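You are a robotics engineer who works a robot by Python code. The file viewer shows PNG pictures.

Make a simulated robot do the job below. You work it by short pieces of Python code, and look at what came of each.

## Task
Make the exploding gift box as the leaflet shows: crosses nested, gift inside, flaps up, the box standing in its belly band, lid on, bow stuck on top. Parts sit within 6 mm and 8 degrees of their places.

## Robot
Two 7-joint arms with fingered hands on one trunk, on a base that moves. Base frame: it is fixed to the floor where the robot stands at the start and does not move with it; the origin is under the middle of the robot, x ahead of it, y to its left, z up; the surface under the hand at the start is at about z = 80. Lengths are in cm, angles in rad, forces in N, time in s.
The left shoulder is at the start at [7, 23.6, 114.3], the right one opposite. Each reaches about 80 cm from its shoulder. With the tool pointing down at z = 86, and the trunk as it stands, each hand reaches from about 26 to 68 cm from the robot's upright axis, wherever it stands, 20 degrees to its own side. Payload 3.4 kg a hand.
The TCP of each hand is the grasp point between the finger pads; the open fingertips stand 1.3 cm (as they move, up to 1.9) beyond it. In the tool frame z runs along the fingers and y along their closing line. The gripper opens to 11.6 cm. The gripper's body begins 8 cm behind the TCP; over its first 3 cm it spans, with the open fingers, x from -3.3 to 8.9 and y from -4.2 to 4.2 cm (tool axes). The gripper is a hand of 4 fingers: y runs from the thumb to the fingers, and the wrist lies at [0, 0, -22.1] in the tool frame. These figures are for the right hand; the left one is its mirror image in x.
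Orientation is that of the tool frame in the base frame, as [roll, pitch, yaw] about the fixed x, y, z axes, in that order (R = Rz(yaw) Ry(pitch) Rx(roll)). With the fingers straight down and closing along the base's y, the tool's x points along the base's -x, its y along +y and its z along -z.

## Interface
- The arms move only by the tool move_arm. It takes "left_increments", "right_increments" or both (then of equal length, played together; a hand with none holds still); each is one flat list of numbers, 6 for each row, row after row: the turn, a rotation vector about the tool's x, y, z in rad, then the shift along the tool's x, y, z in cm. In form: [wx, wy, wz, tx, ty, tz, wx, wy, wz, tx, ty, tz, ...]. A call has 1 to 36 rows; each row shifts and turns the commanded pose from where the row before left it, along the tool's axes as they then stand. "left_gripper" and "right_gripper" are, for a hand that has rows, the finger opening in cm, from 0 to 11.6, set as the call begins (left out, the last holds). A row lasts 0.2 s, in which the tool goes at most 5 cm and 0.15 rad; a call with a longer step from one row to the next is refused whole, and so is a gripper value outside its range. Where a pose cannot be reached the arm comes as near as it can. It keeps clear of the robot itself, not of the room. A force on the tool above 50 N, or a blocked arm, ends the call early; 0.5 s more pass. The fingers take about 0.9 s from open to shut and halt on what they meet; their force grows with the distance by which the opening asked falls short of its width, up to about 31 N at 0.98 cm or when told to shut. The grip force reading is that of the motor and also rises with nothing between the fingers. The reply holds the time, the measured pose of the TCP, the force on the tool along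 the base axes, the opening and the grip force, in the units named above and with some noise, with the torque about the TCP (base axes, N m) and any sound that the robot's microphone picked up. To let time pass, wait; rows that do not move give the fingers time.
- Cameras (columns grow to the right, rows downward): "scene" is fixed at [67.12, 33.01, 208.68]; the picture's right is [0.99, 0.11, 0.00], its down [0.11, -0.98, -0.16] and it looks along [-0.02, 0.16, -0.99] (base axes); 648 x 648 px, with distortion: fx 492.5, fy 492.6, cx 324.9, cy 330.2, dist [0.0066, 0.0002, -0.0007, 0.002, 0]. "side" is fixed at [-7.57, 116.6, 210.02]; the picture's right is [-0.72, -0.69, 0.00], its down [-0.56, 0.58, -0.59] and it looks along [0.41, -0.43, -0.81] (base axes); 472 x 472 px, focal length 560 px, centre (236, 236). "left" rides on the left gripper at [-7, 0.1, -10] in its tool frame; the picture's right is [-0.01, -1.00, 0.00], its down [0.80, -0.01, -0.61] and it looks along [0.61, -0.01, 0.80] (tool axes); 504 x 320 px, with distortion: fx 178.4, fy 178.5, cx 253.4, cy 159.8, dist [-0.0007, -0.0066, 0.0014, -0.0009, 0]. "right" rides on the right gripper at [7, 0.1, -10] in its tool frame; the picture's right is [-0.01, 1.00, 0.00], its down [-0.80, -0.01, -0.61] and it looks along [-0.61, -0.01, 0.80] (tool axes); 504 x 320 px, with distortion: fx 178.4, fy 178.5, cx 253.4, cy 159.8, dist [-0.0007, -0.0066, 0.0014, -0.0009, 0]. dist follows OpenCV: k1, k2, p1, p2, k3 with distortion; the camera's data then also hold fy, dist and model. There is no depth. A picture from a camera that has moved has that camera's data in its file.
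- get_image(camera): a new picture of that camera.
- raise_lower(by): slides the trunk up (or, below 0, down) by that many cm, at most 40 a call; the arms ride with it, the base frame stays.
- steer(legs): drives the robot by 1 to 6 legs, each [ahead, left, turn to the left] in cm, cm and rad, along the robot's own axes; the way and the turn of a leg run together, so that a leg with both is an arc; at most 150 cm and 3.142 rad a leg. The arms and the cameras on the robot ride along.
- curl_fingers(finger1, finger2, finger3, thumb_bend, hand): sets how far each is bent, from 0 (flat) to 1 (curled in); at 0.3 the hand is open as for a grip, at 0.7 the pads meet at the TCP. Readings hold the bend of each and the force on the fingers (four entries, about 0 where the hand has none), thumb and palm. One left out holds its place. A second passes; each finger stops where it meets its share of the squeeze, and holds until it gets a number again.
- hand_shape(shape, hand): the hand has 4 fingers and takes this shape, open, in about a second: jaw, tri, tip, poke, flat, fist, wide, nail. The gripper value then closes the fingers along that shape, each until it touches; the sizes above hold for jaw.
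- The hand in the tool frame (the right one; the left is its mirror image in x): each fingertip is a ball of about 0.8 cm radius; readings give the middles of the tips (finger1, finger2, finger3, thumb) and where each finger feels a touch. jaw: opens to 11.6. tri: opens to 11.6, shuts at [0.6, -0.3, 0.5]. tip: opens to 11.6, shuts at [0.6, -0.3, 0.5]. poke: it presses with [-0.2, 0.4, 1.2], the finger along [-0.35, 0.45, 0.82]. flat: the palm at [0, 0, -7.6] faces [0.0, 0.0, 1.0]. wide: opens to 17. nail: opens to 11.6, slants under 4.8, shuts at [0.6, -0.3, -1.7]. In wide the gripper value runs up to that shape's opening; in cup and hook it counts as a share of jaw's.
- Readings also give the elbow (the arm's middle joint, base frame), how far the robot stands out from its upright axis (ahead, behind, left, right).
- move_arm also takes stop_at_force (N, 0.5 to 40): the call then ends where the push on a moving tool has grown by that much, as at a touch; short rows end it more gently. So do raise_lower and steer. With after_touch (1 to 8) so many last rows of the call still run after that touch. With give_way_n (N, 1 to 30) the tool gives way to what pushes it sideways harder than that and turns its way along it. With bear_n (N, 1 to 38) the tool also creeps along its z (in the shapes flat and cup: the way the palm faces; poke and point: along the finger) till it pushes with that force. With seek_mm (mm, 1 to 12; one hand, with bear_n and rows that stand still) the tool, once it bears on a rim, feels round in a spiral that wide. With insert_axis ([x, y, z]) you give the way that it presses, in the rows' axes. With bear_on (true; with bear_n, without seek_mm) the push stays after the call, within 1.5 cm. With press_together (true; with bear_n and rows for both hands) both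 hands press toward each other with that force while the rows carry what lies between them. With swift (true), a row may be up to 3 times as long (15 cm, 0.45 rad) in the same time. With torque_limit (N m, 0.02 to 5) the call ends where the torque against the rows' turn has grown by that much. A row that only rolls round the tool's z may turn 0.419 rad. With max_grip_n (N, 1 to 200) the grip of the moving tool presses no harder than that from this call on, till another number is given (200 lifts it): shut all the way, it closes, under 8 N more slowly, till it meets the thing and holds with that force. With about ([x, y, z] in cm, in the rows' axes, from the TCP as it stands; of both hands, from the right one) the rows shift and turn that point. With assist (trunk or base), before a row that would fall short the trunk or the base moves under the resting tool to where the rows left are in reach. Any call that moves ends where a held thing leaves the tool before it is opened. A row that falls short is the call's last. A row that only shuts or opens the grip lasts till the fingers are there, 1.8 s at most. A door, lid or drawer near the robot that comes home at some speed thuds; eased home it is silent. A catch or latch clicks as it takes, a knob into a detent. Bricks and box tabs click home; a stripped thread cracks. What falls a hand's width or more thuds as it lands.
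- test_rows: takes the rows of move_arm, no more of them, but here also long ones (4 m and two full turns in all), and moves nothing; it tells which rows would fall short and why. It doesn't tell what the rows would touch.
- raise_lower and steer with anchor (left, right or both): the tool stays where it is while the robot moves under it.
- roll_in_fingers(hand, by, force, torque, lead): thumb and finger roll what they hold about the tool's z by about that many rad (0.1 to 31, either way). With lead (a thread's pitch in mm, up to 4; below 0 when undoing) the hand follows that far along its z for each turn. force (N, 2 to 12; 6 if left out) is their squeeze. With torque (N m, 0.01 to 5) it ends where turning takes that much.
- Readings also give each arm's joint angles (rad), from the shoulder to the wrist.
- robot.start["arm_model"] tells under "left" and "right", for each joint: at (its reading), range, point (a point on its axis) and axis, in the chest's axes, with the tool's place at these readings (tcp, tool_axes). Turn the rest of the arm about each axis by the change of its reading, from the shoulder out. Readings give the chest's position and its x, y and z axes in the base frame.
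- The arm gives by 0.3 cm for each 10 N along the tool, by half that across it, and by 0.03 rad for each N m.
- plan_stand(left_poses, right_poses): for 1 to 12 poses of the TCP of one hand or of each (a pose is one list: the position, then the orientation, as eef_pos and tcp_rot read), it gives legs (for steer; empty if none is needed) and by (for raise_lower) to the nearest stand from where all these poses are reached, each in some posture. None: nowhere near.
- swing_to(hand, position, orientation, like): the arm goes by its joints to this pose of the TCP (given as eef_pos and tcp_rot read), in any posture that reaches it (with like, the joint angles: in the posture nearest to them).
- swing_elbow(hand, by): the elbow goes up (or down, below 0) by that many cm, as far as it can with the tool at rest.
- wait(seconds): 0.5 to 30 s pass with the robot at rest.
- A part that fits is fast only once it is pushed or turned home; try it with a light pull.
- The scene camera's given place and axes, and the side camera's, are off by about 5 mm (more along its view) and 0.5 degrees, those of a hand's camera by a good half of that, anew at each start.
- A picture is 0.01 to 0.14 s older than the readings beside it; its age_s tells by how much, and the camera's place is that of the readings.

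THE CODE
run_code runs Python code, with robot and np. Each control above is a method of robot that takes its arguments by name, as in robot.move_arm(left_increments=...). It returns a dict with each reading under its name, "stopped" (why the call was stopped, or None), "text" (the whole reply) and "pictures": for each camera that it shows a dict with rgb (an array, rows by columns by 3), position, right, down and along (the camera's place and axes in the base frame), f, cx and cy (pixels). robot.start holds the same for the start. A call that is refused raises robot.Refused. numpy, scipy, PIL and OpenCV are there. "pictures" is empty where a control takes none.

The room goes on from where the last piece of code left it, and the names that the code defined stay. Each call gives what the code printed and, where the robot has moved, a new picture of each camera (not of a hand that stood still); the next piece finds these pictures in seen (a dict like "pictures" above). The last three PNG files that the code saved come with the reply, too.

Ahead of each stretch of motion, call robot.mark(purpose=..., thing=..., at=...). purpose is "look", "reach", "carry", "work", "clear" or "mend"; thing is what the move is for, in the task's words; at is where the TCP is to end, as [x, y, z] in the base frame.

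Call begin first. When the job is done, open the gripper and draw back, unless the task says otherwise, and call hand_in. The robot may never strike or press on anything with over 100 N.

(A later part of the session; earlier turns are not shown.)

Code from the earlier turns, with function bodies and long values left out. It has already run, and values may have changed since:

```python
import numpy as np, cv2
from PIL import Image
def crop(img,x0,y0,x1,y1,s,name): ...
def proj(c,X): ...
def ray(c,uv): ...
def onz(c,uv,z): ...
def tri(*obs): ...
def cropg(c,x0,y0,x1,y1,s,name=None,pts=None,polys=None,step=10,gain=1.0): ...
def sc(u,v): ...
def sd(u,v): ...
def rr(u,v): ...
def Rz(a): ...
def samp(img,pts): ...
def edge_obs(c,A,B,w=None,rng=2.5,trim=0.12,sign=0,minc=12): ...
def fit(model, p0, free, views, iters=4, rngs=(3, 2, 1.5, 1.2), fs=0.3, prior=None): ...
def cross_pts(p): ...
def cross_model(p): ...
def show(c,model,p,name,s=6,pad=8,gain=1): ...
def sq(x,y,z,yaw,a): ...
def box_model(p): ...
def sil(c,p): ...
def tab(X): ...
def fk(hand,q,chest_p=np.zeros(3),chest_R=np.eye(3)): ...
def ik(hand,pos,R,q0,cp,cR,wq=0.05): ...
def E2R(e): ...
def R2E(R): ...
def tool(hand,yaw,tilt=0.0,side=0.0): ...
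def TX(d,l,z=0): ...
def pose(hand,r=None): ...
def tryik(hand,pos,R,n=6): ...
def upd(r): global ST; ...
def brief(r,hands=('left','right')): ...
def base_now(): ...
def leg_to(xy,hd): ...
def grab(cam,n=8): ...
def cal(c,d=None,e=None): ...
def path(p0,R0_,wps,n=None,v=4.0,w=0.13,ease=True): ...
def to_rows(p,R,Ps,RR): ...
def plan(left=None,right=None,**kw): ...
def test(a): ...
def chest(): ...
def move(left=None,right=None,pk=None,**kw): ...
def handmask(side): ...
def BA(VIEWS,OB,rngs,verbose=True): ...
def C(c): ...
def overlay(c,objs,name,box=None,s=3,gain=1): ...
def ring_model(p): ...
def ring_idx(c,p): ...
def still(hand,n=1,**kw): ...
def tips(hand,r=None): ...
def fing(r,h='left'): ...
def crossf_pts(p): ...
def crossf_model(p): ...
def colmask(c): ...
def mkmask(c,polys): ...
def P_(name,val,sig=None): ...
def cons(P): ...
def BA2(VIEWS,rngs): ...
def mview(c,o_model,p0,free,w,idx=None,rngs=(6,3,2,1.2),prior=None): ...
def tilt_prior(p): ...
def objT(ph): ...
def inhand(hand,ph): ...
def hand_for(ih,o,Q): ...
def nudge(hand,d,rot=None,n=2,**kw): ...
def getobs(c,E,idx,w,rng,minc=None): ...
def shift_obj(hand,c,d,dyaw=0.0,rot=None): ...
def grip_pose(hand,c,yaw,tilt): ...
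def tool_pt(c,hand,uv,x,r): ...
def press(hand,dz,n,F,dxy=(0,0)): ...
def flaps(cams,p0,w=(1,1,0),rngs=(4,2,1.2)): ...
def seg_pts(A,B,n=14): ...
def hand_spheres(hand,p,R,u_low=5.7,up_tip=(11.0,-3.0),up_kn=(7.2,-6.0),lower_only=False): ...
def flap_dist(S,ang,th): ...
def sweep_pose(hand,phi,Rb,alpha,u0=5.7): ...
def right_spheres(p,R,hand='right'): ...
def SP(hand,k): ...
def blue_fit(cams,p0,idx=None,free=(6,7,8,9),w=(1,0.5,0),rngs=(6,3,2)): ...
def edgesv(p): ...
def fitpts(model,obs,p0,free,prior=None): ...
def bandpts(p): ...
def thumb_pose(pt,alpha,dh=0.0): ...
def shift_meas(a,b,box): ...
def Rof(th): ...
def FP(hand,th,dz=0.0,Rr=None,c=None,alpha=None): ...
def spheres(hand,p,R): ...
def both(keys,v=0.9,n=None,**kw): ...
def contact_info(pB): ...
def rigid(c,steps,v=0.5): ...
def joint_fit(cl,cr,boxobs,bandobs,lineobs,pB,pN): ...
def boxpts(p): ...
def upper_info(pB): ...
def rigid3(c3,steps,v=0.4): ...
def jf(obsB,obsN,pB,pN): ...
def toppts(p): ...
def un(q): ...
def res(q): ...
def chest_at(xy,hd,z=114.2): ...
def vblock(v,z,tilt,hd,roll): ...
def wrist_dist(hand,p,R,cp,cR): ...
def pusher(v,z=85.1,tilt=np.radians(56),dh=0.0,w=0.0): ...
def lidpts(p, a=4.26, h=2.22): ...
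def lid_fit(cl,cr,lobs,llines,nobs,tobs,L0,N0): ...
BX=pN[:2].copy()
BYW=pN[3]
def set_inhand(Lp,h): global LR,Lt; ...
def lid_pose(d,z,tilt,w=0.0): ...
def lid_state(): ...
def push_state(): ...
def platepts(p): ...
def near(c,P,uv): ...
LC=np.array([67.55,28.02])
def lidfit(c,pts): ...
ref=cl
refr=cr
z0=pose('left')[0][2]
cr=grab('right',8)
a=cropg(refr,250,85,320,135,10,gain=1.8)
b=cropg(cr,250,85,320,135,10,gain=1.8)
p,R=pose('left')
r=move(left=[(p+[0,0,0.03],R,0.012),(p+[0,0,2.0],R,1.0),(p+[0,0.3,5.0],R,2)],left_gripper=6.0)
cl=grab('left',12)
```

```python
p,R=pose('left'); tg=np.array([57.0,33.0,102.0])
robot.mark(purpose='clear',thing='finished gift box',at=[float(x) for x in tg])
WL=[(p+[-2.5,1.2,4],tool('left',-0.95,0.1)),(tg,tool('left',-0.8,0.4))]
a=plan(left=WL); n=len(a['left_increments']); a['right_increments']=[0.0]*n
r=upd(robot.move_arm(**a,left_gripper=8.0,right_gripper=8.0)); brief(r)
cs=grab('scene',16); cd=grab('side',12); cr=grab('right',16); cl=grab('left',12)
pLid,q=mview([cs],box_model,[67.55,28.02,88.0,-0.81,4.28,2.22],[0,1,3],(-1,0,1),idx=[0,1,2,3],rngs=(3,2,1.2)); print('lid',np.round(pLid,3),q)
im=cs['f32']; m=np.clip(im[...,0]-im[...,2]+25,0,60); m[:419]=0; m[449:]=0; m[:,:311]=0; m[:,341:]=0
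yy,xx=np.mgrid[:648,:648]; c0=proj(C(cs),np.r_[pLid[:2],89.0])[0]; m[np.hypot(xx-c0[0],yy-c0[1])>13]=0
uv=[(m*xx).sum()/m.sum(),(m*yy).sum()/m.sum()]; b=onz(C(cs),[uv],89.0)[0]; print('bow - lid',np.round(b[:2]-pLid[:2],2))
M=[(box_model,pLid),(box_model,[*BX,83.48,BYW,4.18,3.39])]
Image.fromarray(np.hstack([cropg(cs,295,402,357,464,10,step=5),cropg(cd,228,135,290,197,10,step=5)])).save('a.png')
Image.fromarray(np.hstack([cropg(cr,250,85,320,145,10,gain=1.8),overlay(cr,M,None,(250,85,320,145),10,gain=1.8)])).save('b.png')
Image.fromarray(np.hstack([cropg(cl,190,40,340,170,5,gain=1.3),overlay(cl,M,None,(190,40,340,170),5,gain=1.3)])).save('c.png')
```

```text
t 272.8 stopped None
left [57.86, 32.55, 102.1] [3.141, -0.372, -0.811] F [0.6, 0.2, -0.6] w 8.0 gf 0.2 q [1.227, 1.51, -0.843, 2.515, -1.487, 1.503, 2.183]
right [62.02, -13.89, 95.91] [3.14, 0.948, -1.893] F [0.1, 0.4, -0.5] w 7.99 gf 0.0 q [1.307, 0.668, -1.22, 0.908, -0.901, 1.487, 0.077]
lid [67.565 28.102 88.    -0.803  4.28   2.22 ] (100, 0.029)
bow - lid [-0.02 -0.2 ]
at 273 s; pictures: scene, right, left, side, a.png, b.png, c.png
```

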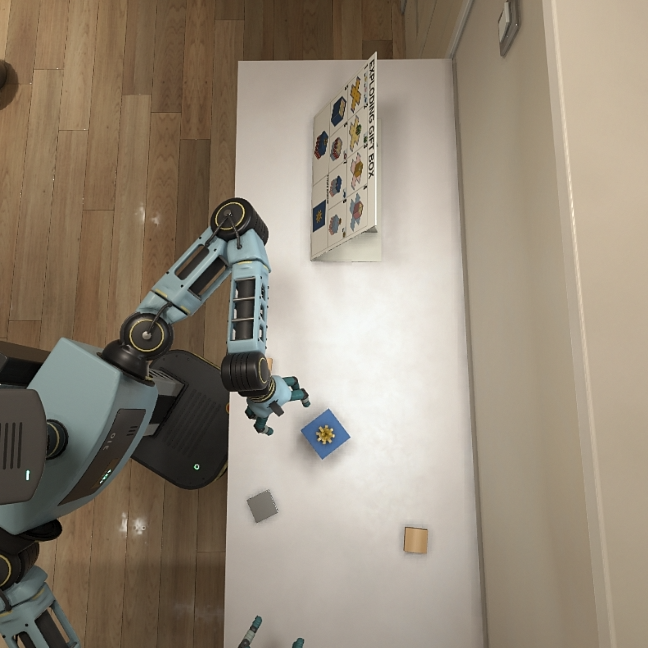

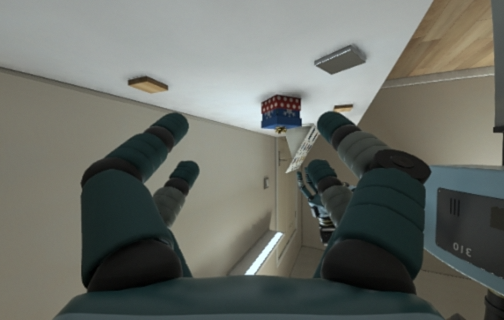

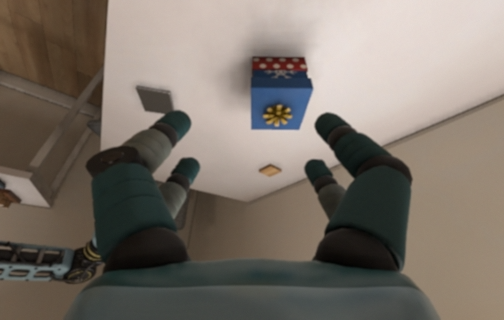

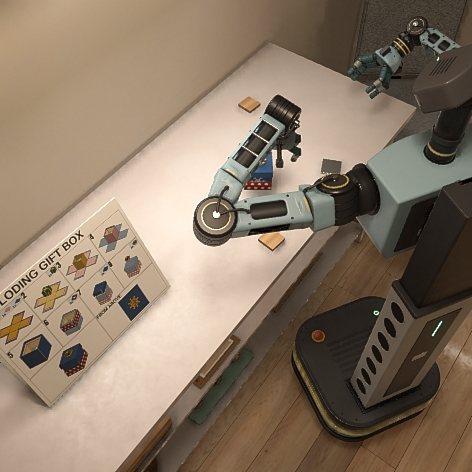

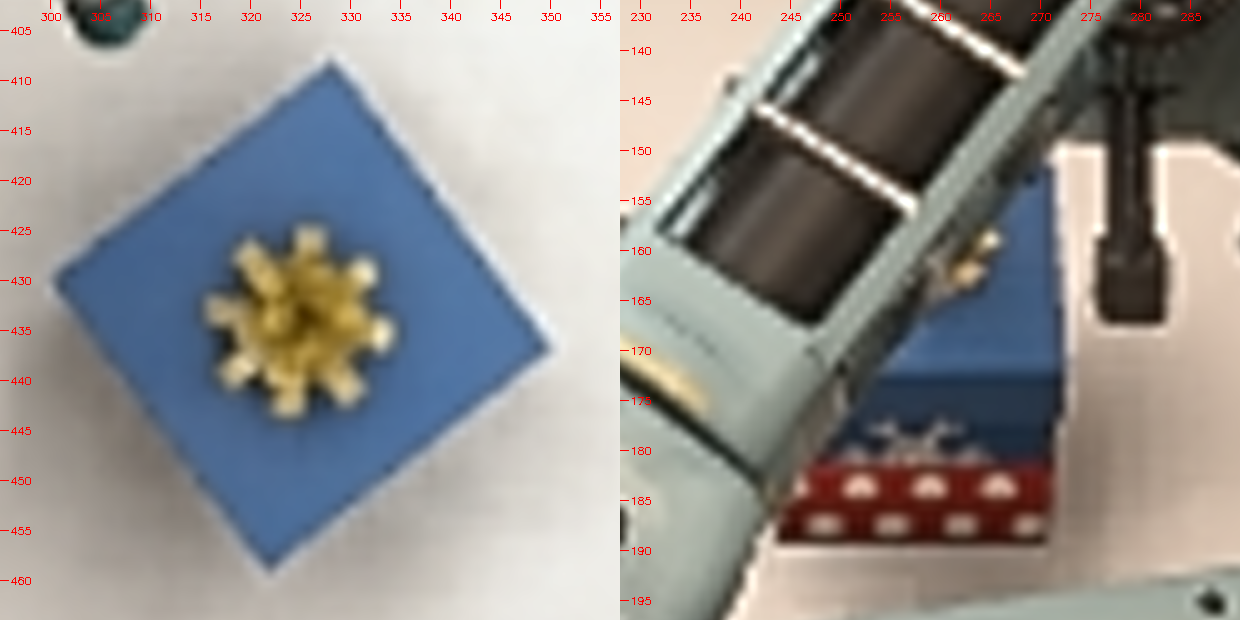

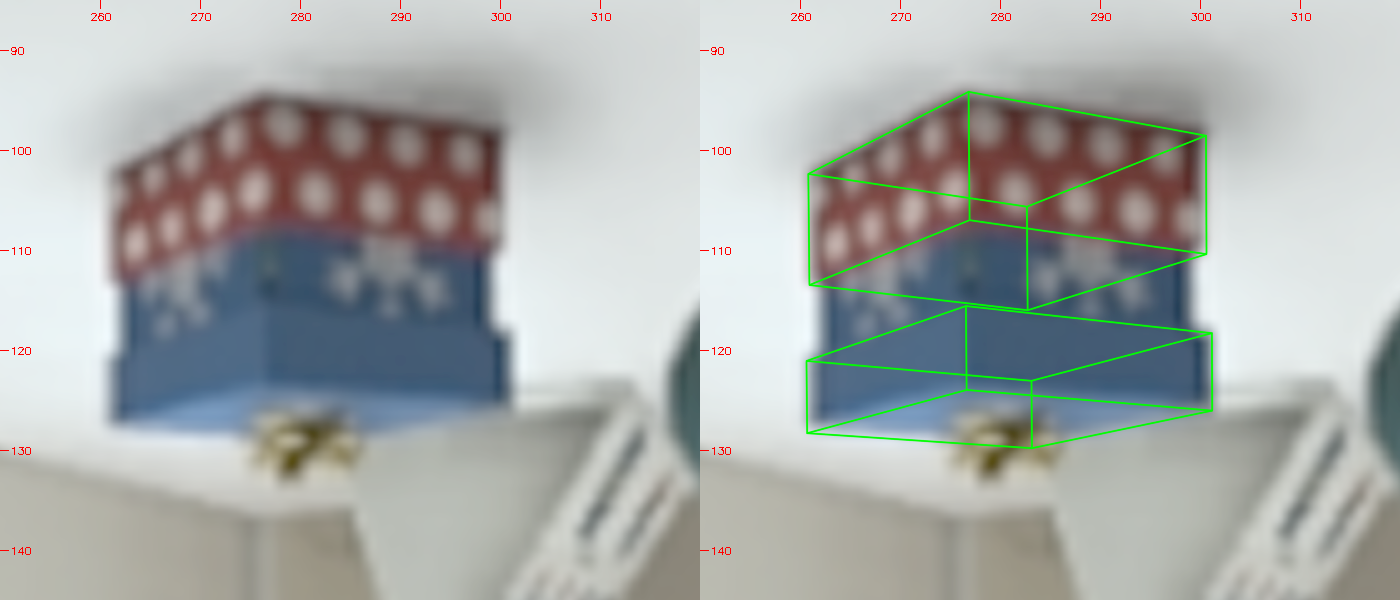

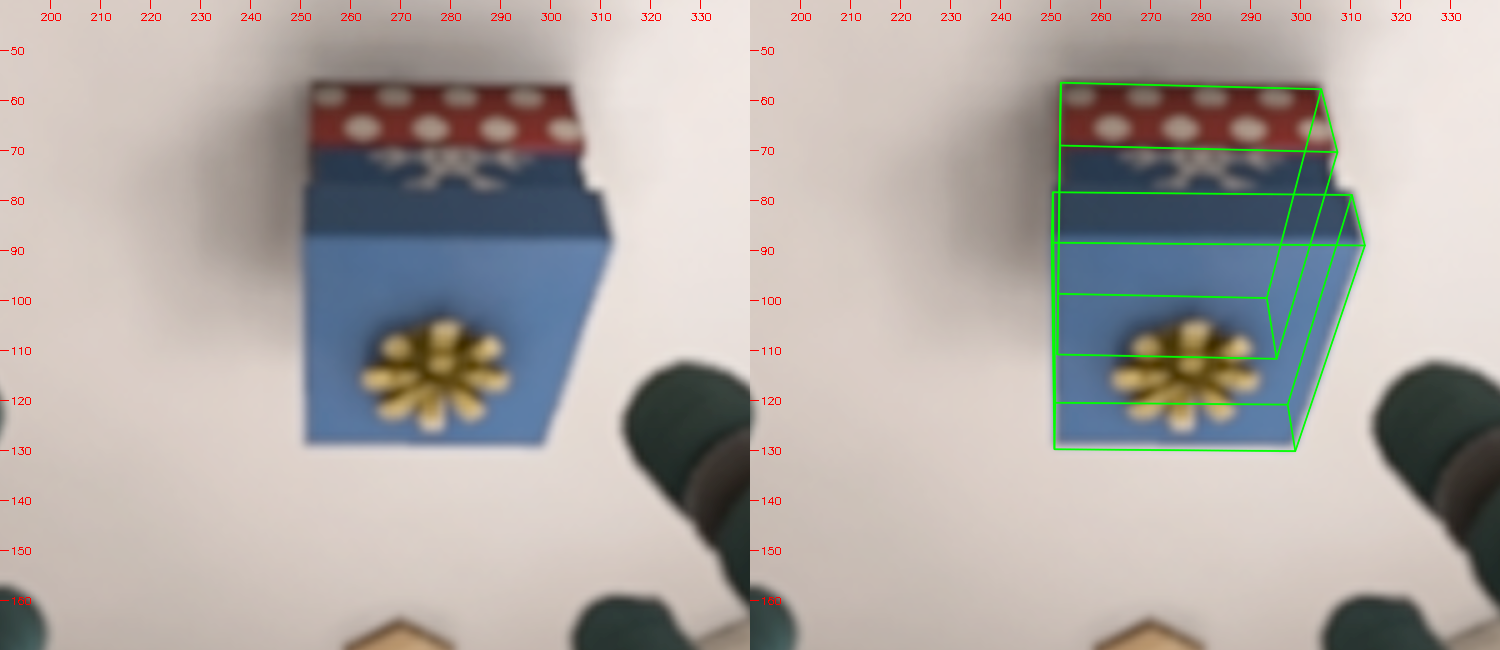

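Request:
hand_in()

```text
Handed in.
```

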